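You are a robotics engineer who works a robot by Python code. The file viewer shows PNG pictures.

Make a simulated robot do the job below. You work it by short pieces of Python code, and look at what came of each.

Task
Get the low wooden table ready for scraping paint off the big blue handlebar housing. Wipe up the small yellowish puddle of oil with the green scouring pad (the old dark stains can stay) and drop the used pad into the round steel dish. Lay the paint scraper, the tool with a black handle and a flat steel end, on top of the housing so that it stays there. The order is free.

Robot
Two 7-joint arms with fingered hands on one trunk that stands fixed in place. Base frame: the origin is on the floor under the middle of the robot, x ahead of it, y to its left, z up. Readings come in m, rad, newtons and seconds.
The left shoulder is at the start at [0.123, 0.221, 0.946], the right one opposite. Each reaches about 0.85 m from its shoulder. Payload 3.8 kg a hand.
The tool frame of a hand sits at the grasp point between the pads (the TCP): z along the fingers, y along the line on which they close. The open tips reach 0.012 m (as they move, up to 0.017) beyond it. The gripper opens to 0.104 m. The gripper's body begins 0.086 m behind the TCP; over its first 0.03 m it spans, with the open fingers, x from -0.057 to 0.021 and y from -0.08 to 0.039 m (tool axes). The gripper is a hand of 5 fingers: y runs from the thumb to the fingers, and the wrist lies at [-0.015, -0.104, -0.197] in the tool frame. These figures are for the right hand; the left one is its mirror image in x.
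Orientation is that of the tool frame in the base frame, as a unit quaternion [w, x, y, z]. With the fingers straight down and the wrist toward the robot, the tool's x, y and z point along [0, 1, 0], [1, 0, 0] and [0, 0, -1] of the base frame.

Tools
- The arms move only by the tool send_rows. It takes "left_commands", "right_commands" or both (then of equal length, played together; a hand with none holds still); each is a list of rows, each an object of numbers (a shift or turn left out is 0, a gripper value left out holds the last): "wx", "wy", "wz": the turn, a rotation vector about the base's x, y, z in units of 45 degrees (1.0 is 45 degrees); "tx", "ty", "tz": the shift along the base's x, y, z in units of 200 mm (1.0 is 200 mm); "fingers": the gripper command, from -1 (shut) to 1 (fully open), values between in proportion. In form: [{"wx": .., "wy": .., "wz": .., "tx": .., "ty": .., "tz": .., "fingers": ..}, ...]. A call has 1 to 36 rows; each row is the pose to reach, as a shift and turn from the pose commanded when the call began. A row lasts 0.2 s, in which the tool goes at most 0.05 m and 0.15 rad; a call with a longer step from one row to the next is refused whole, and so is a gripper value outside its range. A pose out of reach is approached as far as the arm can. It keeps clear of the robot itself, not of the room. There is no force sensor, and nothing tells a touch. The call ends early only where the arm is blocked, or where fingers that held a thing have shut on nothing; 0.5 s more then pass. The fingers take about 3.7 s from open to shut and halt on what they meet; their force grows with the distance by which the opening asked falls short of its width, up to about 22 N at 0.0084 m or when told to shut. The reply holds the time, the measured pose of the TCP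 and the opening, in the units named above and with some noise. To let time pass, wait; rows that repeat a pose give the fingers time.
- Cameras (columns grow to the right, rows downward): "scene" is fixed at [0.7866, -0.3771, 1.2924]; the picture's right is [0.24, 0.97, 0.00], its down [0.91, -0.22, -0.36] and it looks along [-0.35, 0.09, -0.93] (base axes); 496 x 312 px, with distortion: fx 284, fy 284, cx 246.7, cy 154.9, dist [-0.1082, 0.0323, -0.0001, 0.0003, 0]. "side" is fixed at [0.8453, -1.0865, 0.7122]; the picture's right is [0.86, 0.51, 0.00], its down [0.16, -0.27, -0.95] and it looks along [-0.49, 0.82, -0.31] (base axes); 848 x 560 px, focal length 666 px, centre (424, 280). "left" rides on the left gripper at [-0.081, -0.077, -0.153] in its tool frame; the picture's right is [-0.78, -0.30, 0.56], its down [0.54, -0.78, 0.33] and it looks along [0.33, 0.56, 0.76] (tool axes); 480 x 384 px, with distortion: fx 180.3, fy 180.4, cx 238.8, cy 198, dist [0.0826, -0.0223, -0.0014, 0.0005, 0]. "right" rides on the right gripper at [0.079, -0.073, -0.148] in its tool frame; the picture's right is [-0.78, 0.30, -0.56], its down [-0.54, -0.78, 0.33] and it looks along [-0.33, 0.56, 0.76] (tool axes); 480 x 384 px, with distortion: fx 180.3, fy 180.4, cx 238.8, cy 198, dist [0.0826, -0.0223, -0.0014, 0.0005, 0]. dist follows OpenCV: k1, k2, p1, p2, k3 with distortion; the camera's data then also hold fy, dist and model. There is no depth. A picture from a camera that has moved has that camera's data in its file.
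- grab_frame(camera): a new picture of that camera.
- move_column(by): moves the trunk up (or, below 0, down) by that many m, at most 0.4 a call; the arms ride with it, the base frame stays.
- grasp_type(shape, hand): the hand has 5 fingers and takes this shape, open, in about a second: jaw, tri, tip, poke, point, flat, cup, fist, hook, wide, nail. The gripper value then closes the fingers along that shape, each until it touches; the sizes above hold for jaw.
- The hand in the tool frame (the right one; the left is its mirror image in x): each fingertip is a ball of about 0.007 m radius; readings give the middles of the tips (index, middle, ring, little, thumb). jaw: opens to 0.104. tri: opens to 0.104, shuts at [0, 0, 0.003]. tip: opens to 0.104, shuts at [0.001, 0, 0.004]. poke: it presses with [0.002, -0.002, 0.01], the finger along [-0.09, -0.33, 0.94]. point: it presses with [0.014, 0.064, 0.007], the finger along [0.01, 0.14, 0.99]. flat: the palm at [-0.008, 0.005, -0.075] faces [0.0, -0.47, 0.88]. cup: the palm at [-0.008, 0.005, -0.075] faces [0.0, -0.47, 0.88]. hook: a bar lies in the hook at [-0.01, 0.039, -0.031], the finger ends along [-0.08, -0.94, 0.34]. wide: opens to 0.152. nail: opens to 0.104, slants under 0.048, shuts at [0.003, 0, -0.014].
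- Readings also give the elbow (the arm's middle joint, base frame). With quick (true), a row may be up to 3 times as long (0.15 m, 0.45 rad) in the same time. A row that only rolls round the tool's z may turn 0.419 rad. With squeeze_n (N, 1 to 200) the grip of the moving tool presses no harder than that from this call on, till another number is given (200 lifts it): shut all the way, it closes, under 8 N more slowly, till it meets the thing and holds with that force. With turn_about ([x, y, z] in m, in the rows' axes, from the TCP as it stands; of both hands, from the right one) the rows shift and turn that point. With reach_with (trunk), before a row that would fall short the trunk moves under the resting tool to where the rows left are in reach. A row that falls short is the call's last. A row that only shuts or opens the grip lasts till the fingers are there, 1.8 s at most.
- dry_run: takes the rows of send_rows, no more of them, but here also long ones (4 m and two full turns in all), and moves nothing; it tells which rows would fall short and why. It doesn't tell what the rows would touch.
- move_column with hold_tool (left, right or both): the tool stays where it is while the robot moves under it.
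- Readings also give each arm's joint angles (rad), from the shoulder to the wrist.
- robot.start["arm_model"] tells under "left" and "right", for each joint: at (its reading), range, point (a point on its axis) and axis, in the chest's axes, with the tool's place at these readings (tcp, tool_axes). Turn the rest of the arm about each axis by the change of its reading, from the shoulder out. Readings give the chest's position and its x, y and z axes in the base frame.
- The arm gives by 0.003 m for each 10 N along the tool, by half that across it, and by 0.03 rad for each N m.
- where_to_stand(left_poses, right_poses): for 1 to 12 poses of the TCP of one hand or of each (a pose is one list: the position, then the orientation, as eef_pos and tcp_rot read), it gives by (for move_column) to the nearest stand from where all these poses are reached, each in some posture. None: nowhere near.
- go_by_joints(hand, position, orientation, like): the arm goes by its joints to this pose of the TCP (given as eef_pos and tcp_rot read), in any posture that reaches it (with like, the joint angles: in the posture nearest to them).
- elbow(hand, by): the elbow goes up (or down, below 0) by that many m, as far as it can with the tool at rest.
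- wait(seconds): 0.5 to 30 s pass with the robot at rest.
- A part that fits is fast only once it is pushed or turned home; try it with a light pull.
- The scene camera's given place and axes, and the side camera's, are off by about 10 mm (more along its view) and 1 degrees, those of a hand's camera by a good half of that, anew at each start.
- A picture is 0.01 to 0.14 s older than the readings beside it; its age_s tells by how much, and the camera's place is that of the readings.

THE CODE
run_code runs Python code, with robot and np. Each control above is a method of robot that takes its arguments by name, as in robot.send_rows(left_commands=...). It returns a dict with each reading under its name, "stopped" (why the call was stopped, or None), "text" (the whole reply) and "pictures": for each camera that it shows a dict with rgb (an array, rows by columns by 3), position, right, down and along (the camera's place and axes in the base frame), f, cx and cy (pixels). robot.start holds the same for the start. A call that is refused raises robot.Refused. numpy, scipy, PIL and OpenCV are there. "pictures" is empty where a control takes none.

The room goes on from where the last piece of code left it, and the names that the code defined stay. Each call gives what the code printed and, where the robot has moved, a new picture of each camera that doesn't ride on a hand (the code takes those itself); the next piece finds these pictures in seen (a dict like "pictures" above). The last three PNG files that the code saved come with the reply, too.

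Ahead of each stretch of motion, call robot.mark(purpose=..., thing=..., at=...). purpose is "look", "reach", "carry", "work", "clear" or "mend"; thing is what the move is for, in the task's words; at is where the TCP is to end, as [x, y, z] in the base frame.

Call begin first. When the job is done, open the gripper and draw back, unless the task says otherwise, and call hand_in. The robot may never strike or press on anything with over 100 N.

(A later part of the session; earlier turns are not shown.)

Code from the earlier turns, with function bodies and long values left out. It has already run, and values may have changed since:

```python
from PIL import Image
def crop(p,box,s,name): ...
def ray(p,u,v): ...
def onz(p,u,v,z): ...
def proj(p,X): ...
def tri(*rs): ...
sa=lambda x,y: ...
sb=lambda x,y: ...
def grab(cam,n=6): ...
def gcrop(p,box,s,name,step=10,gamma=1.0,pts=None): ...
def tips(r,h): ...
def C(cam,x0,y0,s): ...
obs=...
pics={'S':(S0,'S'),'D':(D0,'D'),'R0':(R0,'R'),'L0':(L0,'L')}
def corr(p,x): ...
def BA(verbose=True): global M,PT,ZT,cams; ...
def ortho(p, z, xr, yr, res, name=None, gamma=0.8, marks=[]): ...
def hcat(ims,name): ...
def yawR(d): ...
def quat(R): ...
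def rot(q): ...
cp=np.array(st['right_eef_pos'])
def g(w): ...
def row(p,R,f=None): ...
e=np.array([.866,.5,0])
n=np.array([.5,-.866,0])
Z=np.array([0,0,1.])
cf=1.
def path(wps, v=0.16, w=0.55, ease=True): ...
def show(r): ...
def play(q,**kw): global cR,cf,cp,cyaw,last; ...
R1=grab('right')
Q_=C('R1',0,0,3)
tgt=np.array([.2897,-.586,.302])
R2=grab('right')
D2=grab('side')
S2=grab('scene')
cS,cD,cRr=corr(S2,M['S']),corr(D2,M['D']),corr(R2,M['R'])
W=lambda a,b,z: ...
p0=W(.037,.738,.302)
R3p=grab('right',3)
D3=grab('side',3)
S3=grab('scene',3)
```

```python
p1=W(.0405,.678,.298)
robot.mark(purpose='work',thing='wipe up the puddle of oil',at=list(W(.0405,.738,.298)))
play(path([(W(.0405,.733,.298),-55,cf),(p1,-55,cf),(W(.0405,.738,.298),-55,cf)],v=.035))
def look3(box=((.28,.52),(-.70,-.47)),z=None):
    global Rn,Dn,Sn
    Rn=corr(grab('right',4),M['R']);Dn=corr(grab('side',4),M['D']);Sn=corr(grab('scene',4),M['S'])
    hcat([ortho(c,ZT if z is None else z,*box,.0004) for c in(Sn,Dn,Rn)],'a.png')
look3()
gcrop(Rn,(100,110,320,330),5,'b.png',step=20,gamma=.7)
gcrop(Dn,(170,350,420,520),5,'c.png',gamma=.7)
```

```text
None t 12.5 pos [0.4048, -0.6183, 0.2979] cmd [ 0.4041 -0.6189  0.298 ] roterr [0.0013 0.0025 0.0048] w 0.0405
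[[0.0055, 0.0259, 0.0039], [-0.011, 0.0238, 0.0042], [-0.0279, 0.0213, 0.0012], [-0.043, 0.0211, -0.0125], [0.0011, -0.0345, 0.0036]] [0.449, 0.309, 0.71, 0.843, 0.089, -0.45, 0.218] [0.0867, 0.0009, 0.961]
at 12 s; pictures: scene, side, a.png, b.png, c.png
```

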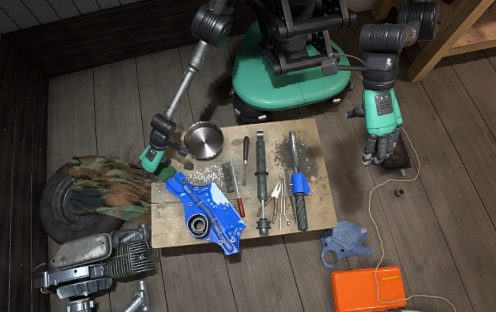

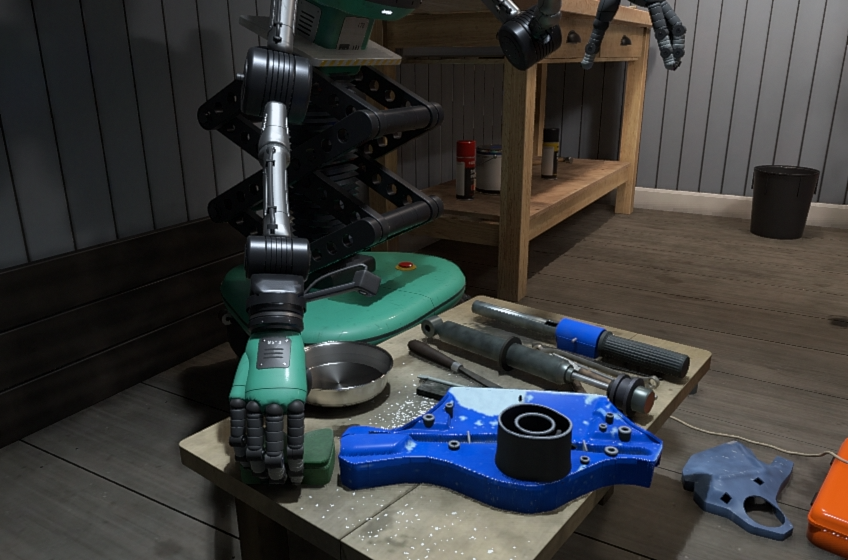

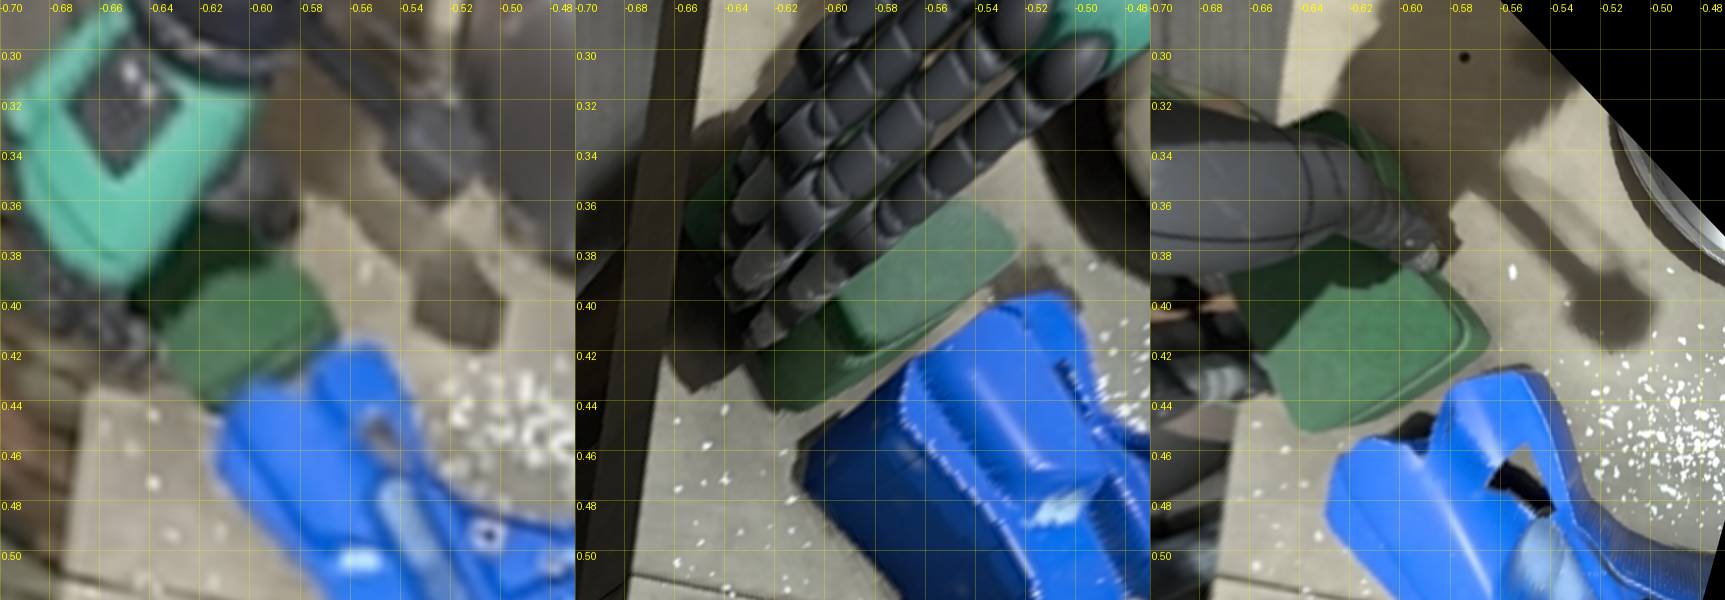

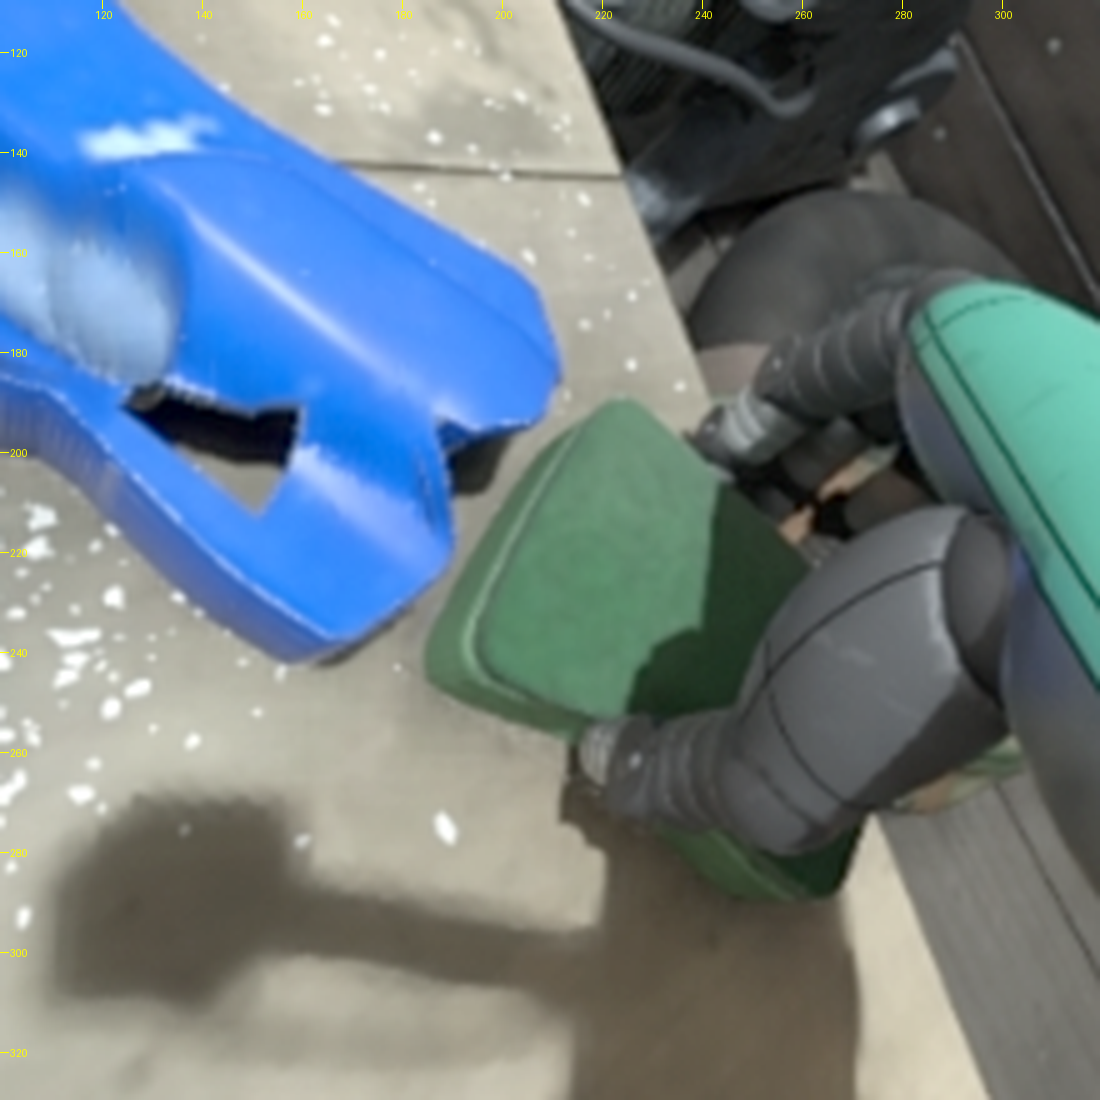

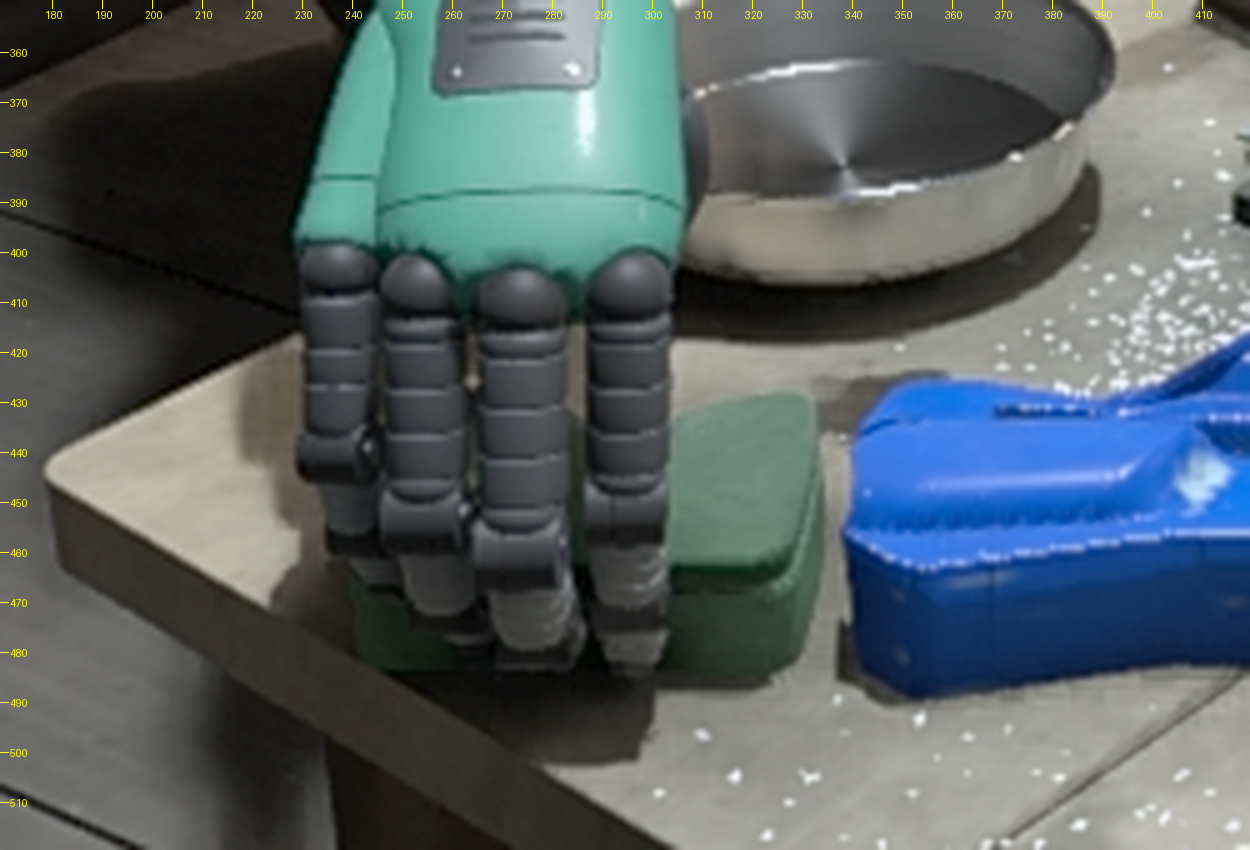

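```python
robot.mark(purpose='work',thing='wipe up the puddle of oil',at=list(W(.039,.688,.298)))
play(path([(W(.039,.688,.298),-55,cf)],v=.04))
pd_=np.array([.334,-.445,.352])
robot.mark(purpose='carry',thing='used pad to the round steel dish',at=list(pd_))
play(path([(W(.034,.686,.335),-56,cf),(W(.04,.655,.366),-61,cf),([.337,-.457,.366],-78,cf),(pd_,-80,cf)],v=.13))
look3(((.22,.50),(-.68,-.35)))
gcrop(Rn,(0,0,480,384),3,'b.png',step=20,gamma=.8)
gcrop(Dn,(170,310,420,520),5,'c.png',gamma=.8)
R4=Rn
```

```text
None t 14.7 pos [0.377, -0.5774, 0.2983] cmd [ 0.3778 -0.5763  0.298 ] roterr [-0.0019 -0.0006  0.0029] w 0.0399
[[0.0058, 0.0257, 0.0056], [-0.0107, 0.0249, 0.0037], [-0.0279, 0.0213, 0.0012], [-0.043, 0.0211, -0.0125], [0.001, -0.034, 0.0027]] [0.309, 0.157, 0.74, 1.103, 0.031, -0.503, 0.262] [0.0868, 0.0008, 0.961]
None t 17.7 pos [0.333, -0.4452, 0.35] cmd [ 0.334 -0.445  0.352] roterr [-0.0003  0.004   0.0057] w 0.0399
[[0.0058, 0.0257, 0.0056], [-0.0107, 0.0249, 0.0037], [-0.0279, 0.0213, 0.0012], [-0.043, 0.0211, -0.0125], [0.001, -0.034, 0.0027]] [-0.113, 0.215, 0.185, 1.71, -0.401, -1.098, 1.518] [0.0868, 0.0006, 0.9616]
at 18 s; pictures: scene, side, b.png, c.png
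```

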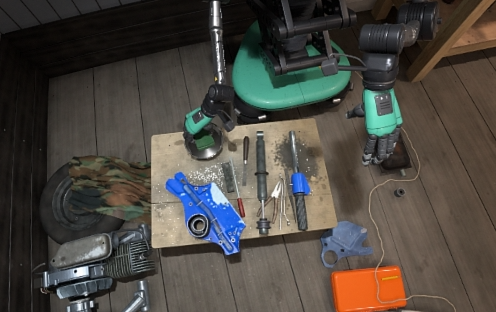

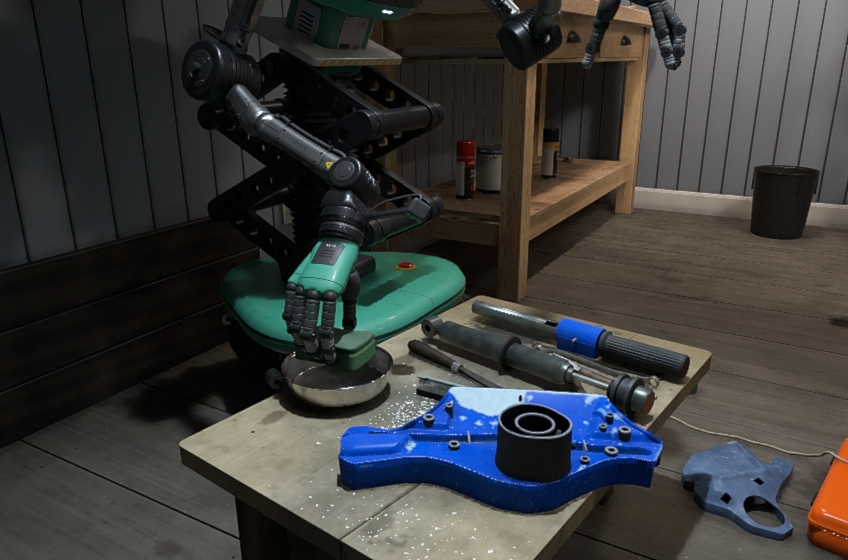

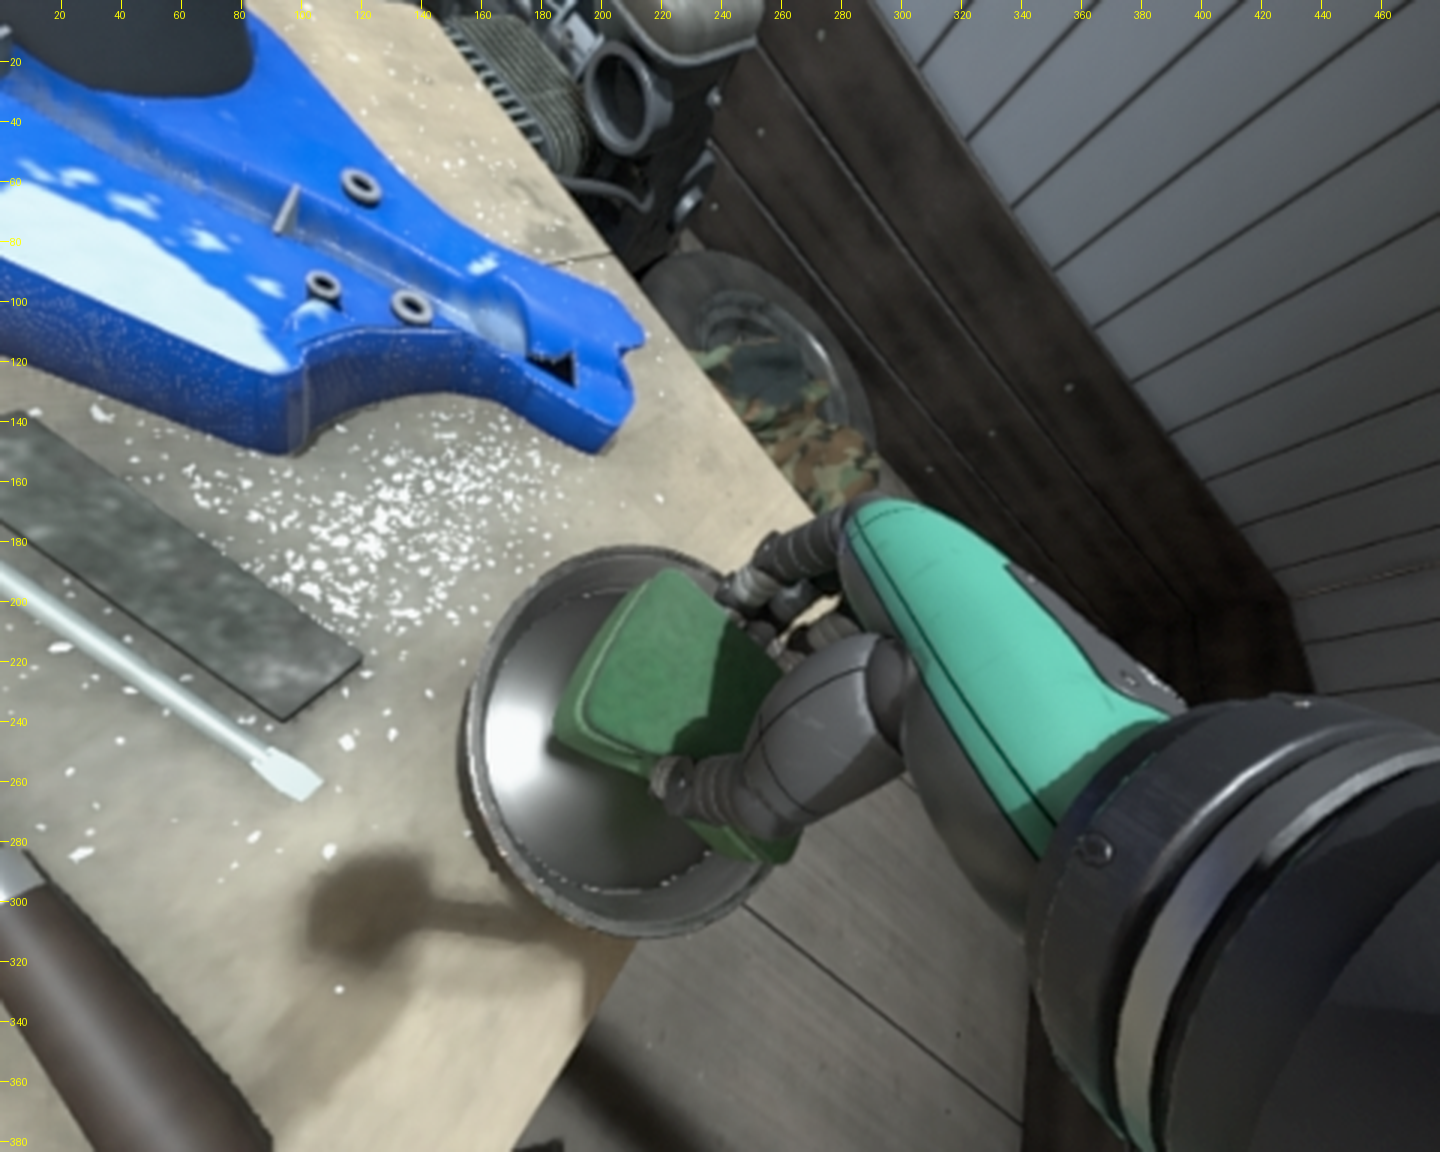

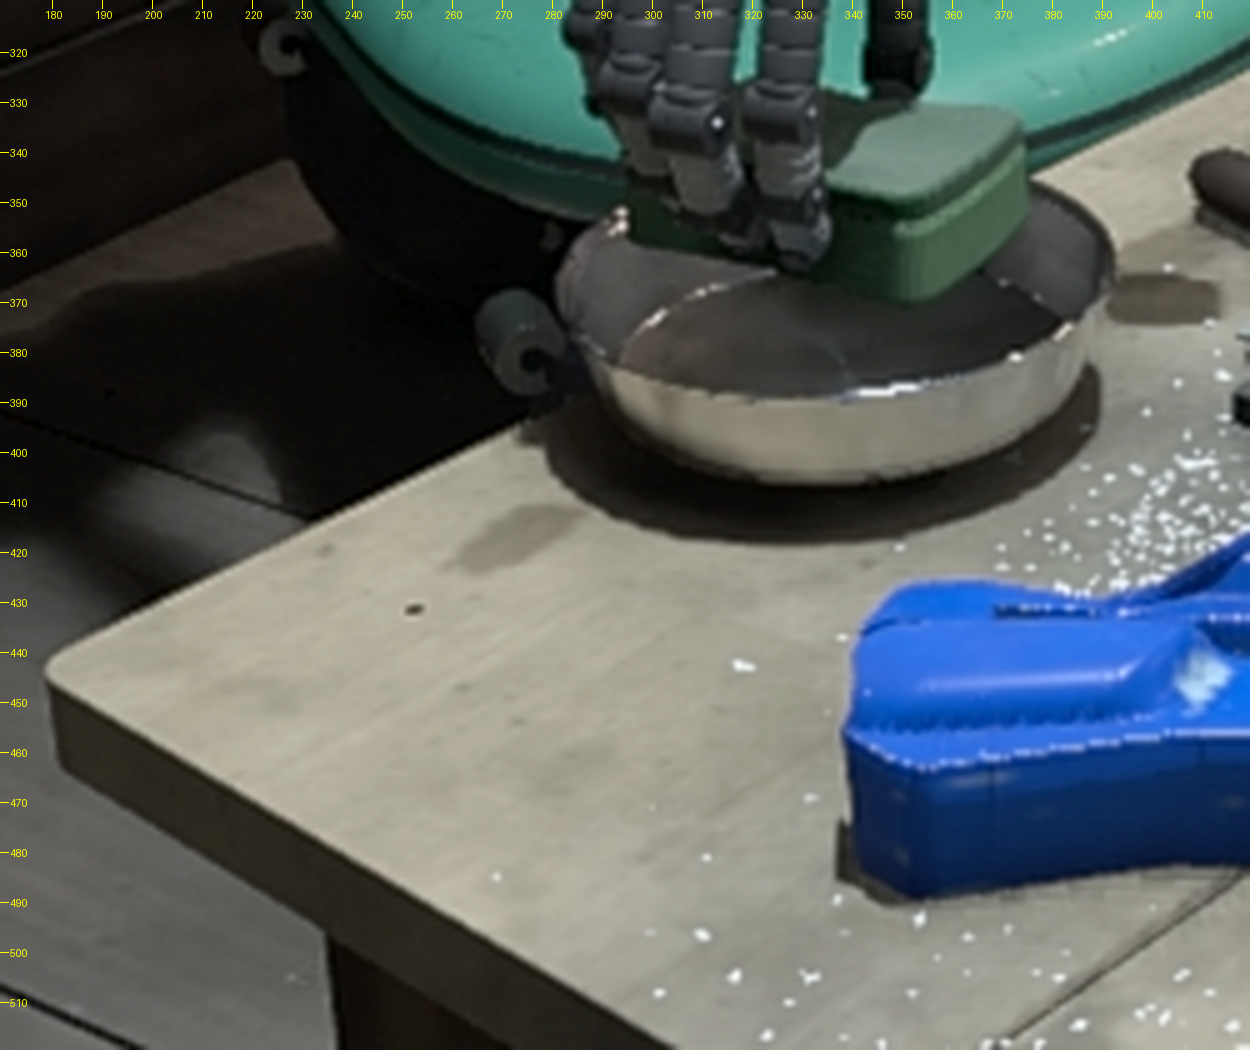

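```python
Dn=corr(grab('side',10),M['D']);Sn=corr(grab('scene',10),M['S'])
def yel(c):
    a=np.array(ortho(c,ZT,(.30,.48),(-.69,-.49),.0005,gamma=1)).astype(float)
    y=(a[...,1]-a[...,2])/(a[...,1]+1);y-=np.median(y)
    return Image.fromarray(np.clip(110+y*700,0,255).astype('u1')).convert('RGB')
hcat([yel(cams['D']),yel(Dn),yel(cams['S']),yel(Sn)],'a.png')
hcat([ortho(c,.312,(.42,.76),(-.60,-.35),.0005) for c in(Sn,Dn,R4,corr(R3p,M['R']))],'b.png')
gcrop(R3p,(0,0,240,260),5,'c.png',step=20,gamma=.9)
```

```text
at 18 s; pictures: a.png, b.png, c.png
```

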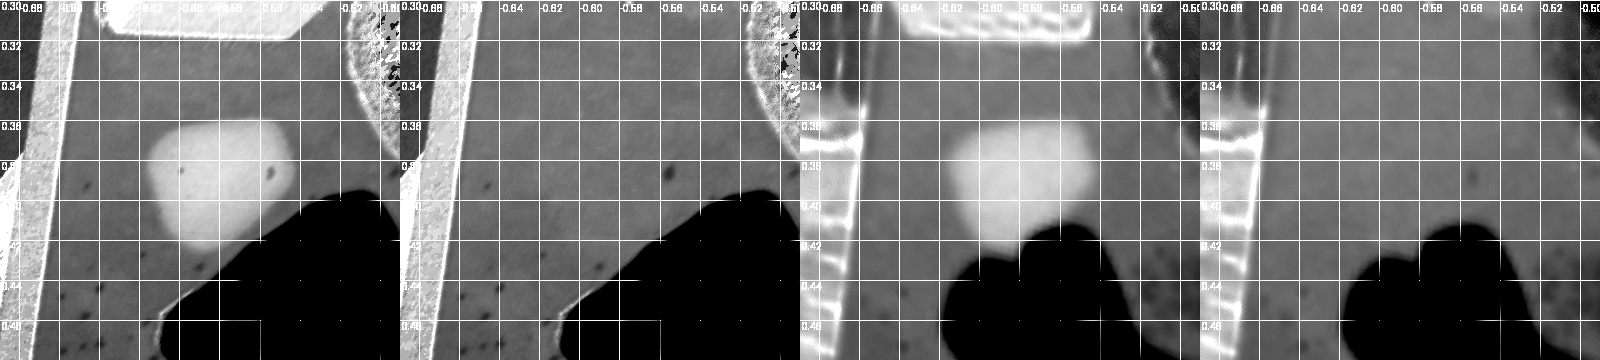

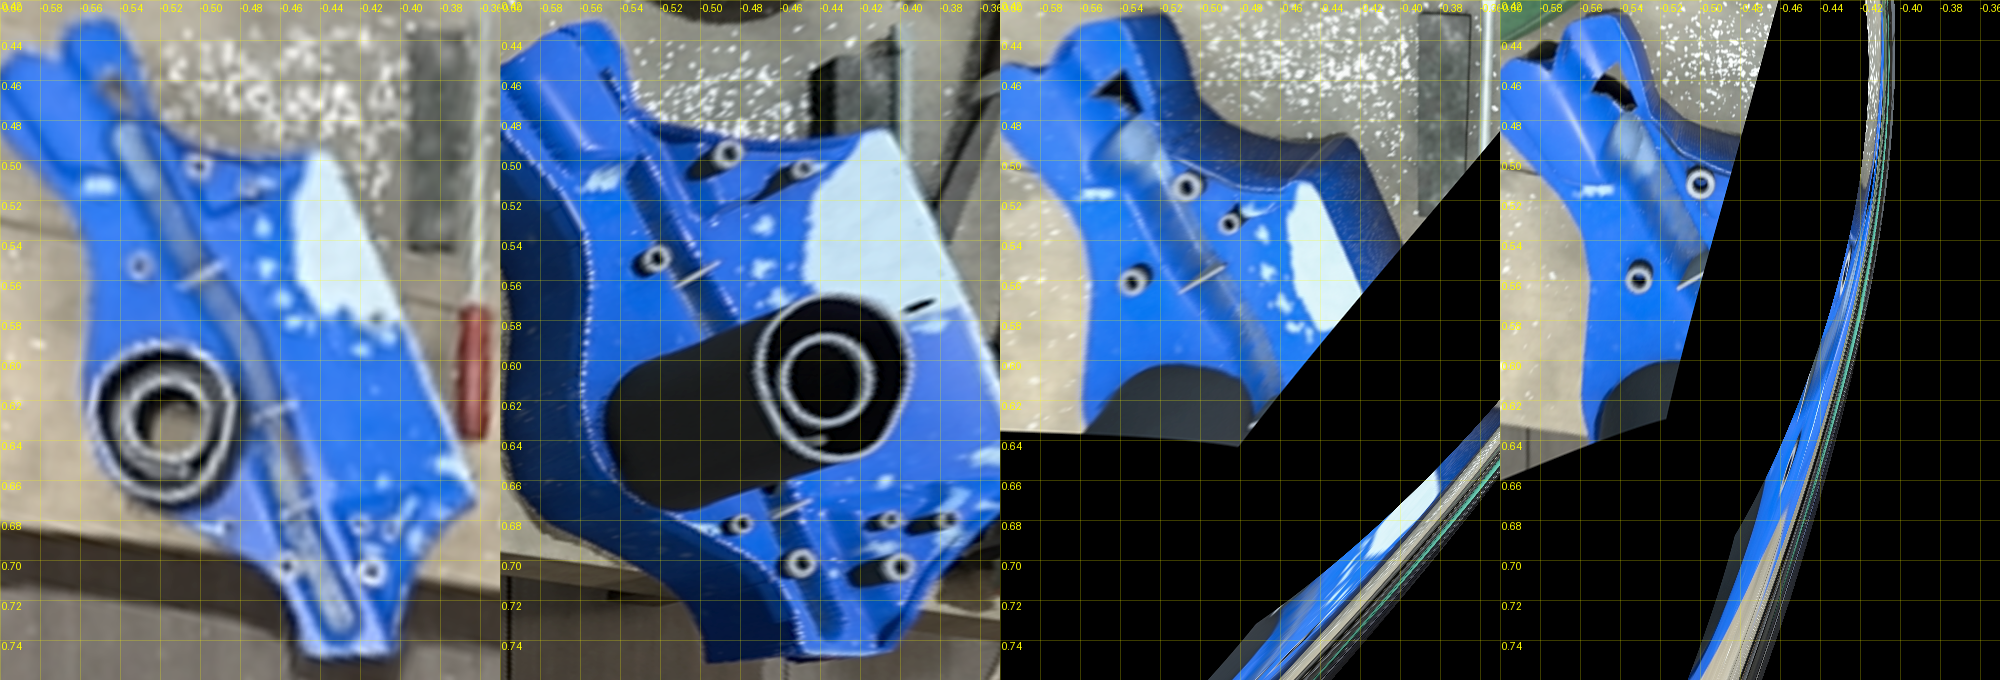

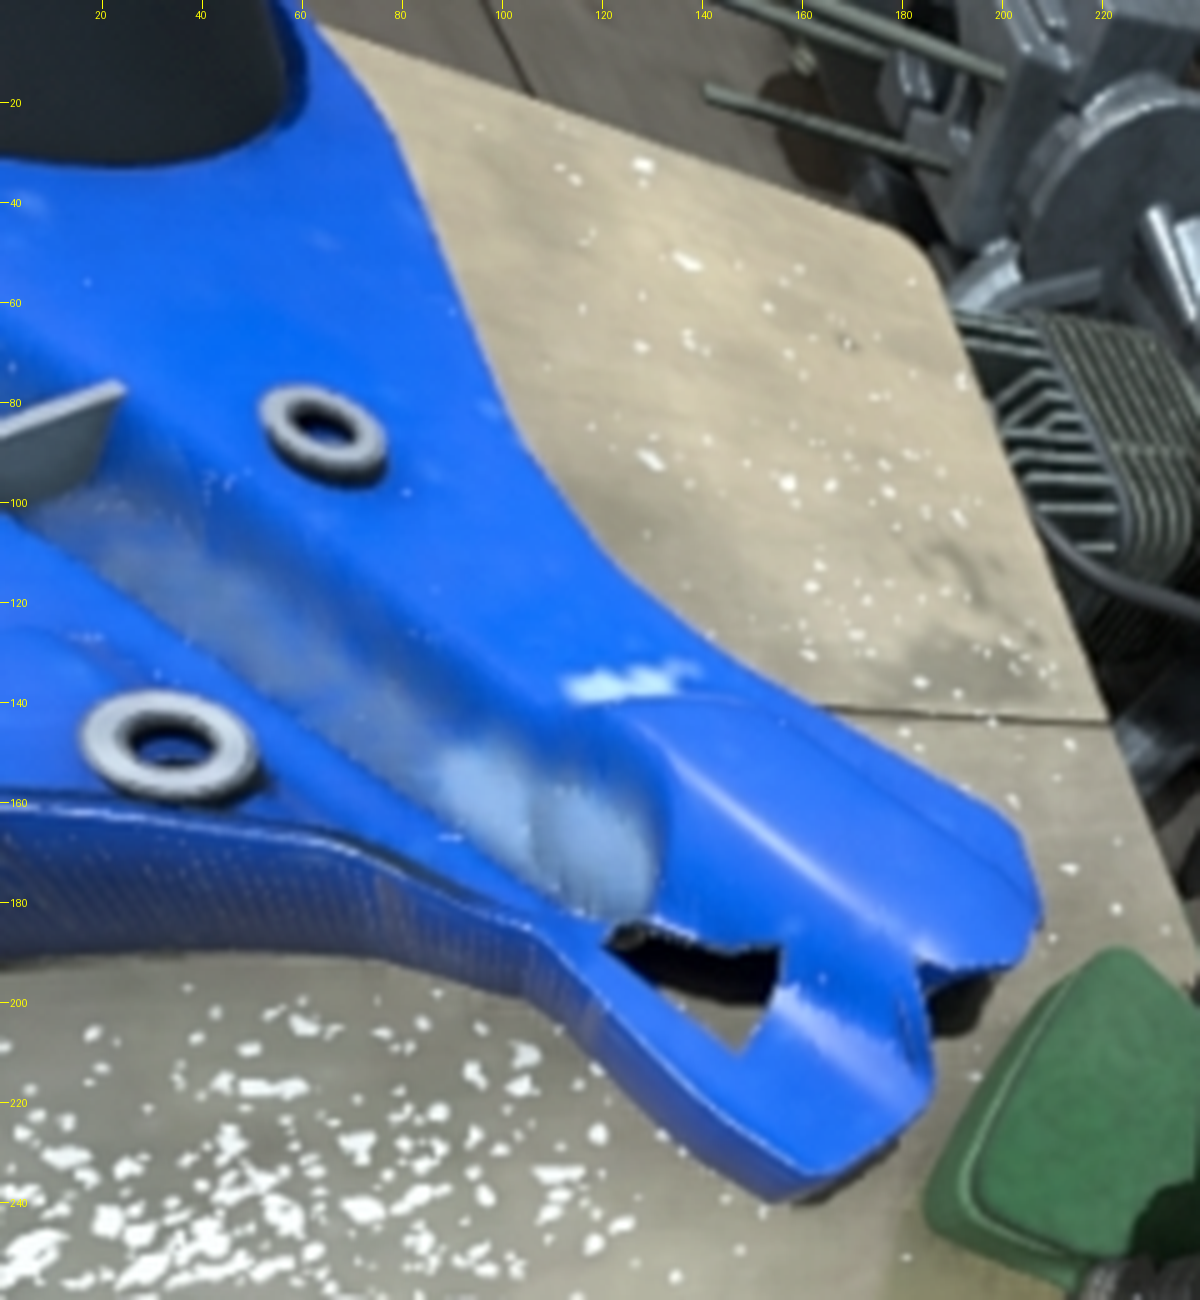

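```python
pd2=np.array([.3335,-.4435,.319])
robot.mark(purpose='carry',thing='used pad into the round steel dish',at=list(pd2))
play(path([(pd2,-80,cf)],v=.1))
robot.mark(purpose='clear',thing='used pad in the round steel dish',at=[.3335,-.4425,.365])
play([np.r_[pd2,-80,g(.074)]])
Rn=corr(grab('right',3),M['R']);Dn=corr(grab('side',3),M['D'])
gcrop(Rn,(120,150,320,350),5,'b.png',step=20,gamma=.7)
gcrop(Dn,(250,300,420,430),6,'c.png',gamma=.7)
```

```text
None t 18.9 pos [0.3342, -0.4404, 0.3191] cmd [ 0.3335 -0.4435  0.319 ] roterr [-0.0005  0.006  -0.0023] w 0.0399
[[0.0058, 0.0257, 0.0056], [-0.0107, 0.0249, 0.0037], [-0.0279, 0.0213, 0.0012], [-0.043, 0.0211, -0.0125], [0.001, -0.034, 0.0027]] [-0.056, 0.195, 0.166, 1.574, -0.449, -1.026, 1.567] [0.0868, 0.0006, 0.9613]
None t 20.0 pos [0.334, -0.4406, 0.3194] cmd [ 0.3335 -0.4435  0.319 ] roterr [-0.0005  0.006  -0.0023] w 0.0752
[[0.0066, 0.0444, 0.0048], [-0.0109, 0.045, 0.0044], [-0.0274, 0.0451, -0.0005], [-0.042, 0.0457, -0.014], [0.0005, -0.0451, 0.0021]] [-0.056, 0.195, 0.168, 1.576, -0.449, -1.028, 1.567] [0.0867, 0.0006, 0.9613]
at 20 s; pictures: scene, side, b.png, c.png
```

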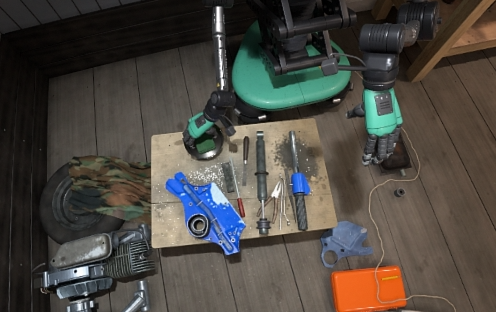

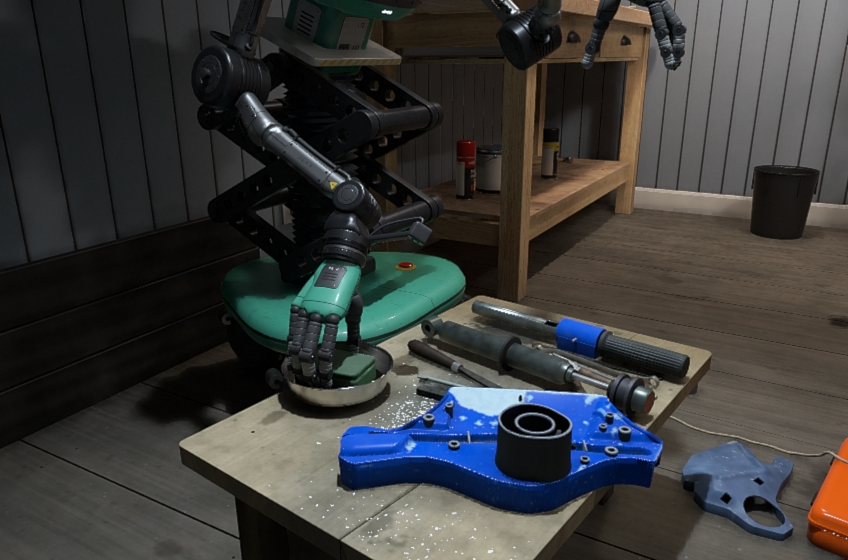

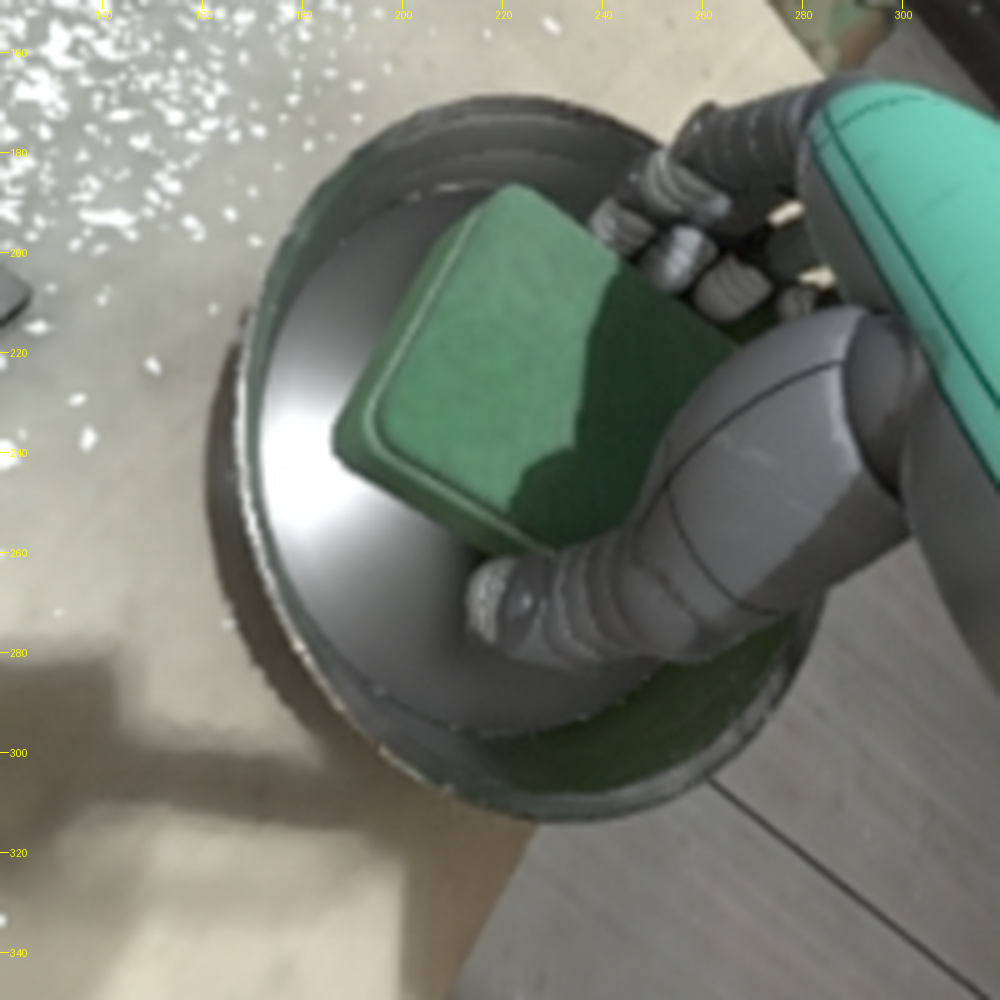

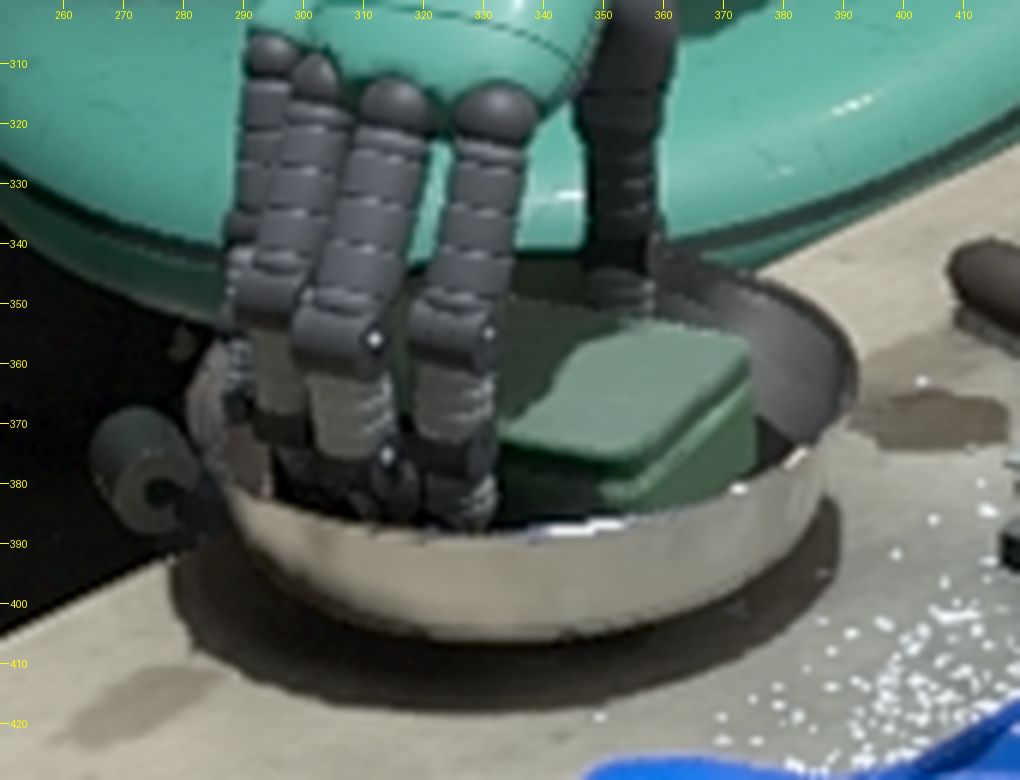

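```python
ph=np.array([.407,-.301,.335])
robot.mark(purpose='reach',thing='paint scraper',at=[.407,-.301,.294])
play(path([([.334,-.442,.352],-80,g(.074)),([.36,-.39,.378],-90,g(.058)),([.403,-.31,.366],-105,g(.038)),(ph,-106,g(.034))],v=.14))
R5raw=grab('right',5);R5=corr(R5raw,M['R']);Dn=corr(grab('side',4),M['D']);Sn=corr(grab('scene',4),M['S'])
tp=tips(last,'right');print(tp)
hcat([ortho(c,ZT+.009,(.31,.55),(-.39,-.20),.0004,marks=list(tp)) for c in(cams['S'],cams['D'],cams['R0'],R5)],'a.png')
gcrop(R5,(0,0,480,384),3,'b.png',step=20,gamma=.8)
gcrop(Dn,(270,270,520,430),5,'c.png',gamma=.7,pts=proj(Dn,tp))
```

```text
None t 22.5 pos [0.4056, -0.2995, 0.3344] cmd [ 0.407 -0.301  0.335] roterr [-0.0003 -0.002   0.0003] w 0.0326
[[0.0062, 0.0235, 0.0042], [-0.0108, 0.0225, 0.0042], [-0.0269, 0.0254, 0.0006], [-0.0416, 0.0269, -0.0125], [0.0, -0.0226, 0.0028]] [0.321, 0.208, -0.305, 1.419, -0.363, -1.637, 2.192] [0.0865, 0.0007, 0.9618]
[[ 0.4051 -0.3238  0.3302]
 [ 0.389  -0.3182  0.3302]
 [ 0.3727 -0.3165  0.3337]
 [ 0.3582 -0.3139  0.3468]
 [ 0.4118 -0.2778  0.3316]]
at 22 s; pictures: scene, side, a.png, b.png, c.png
```

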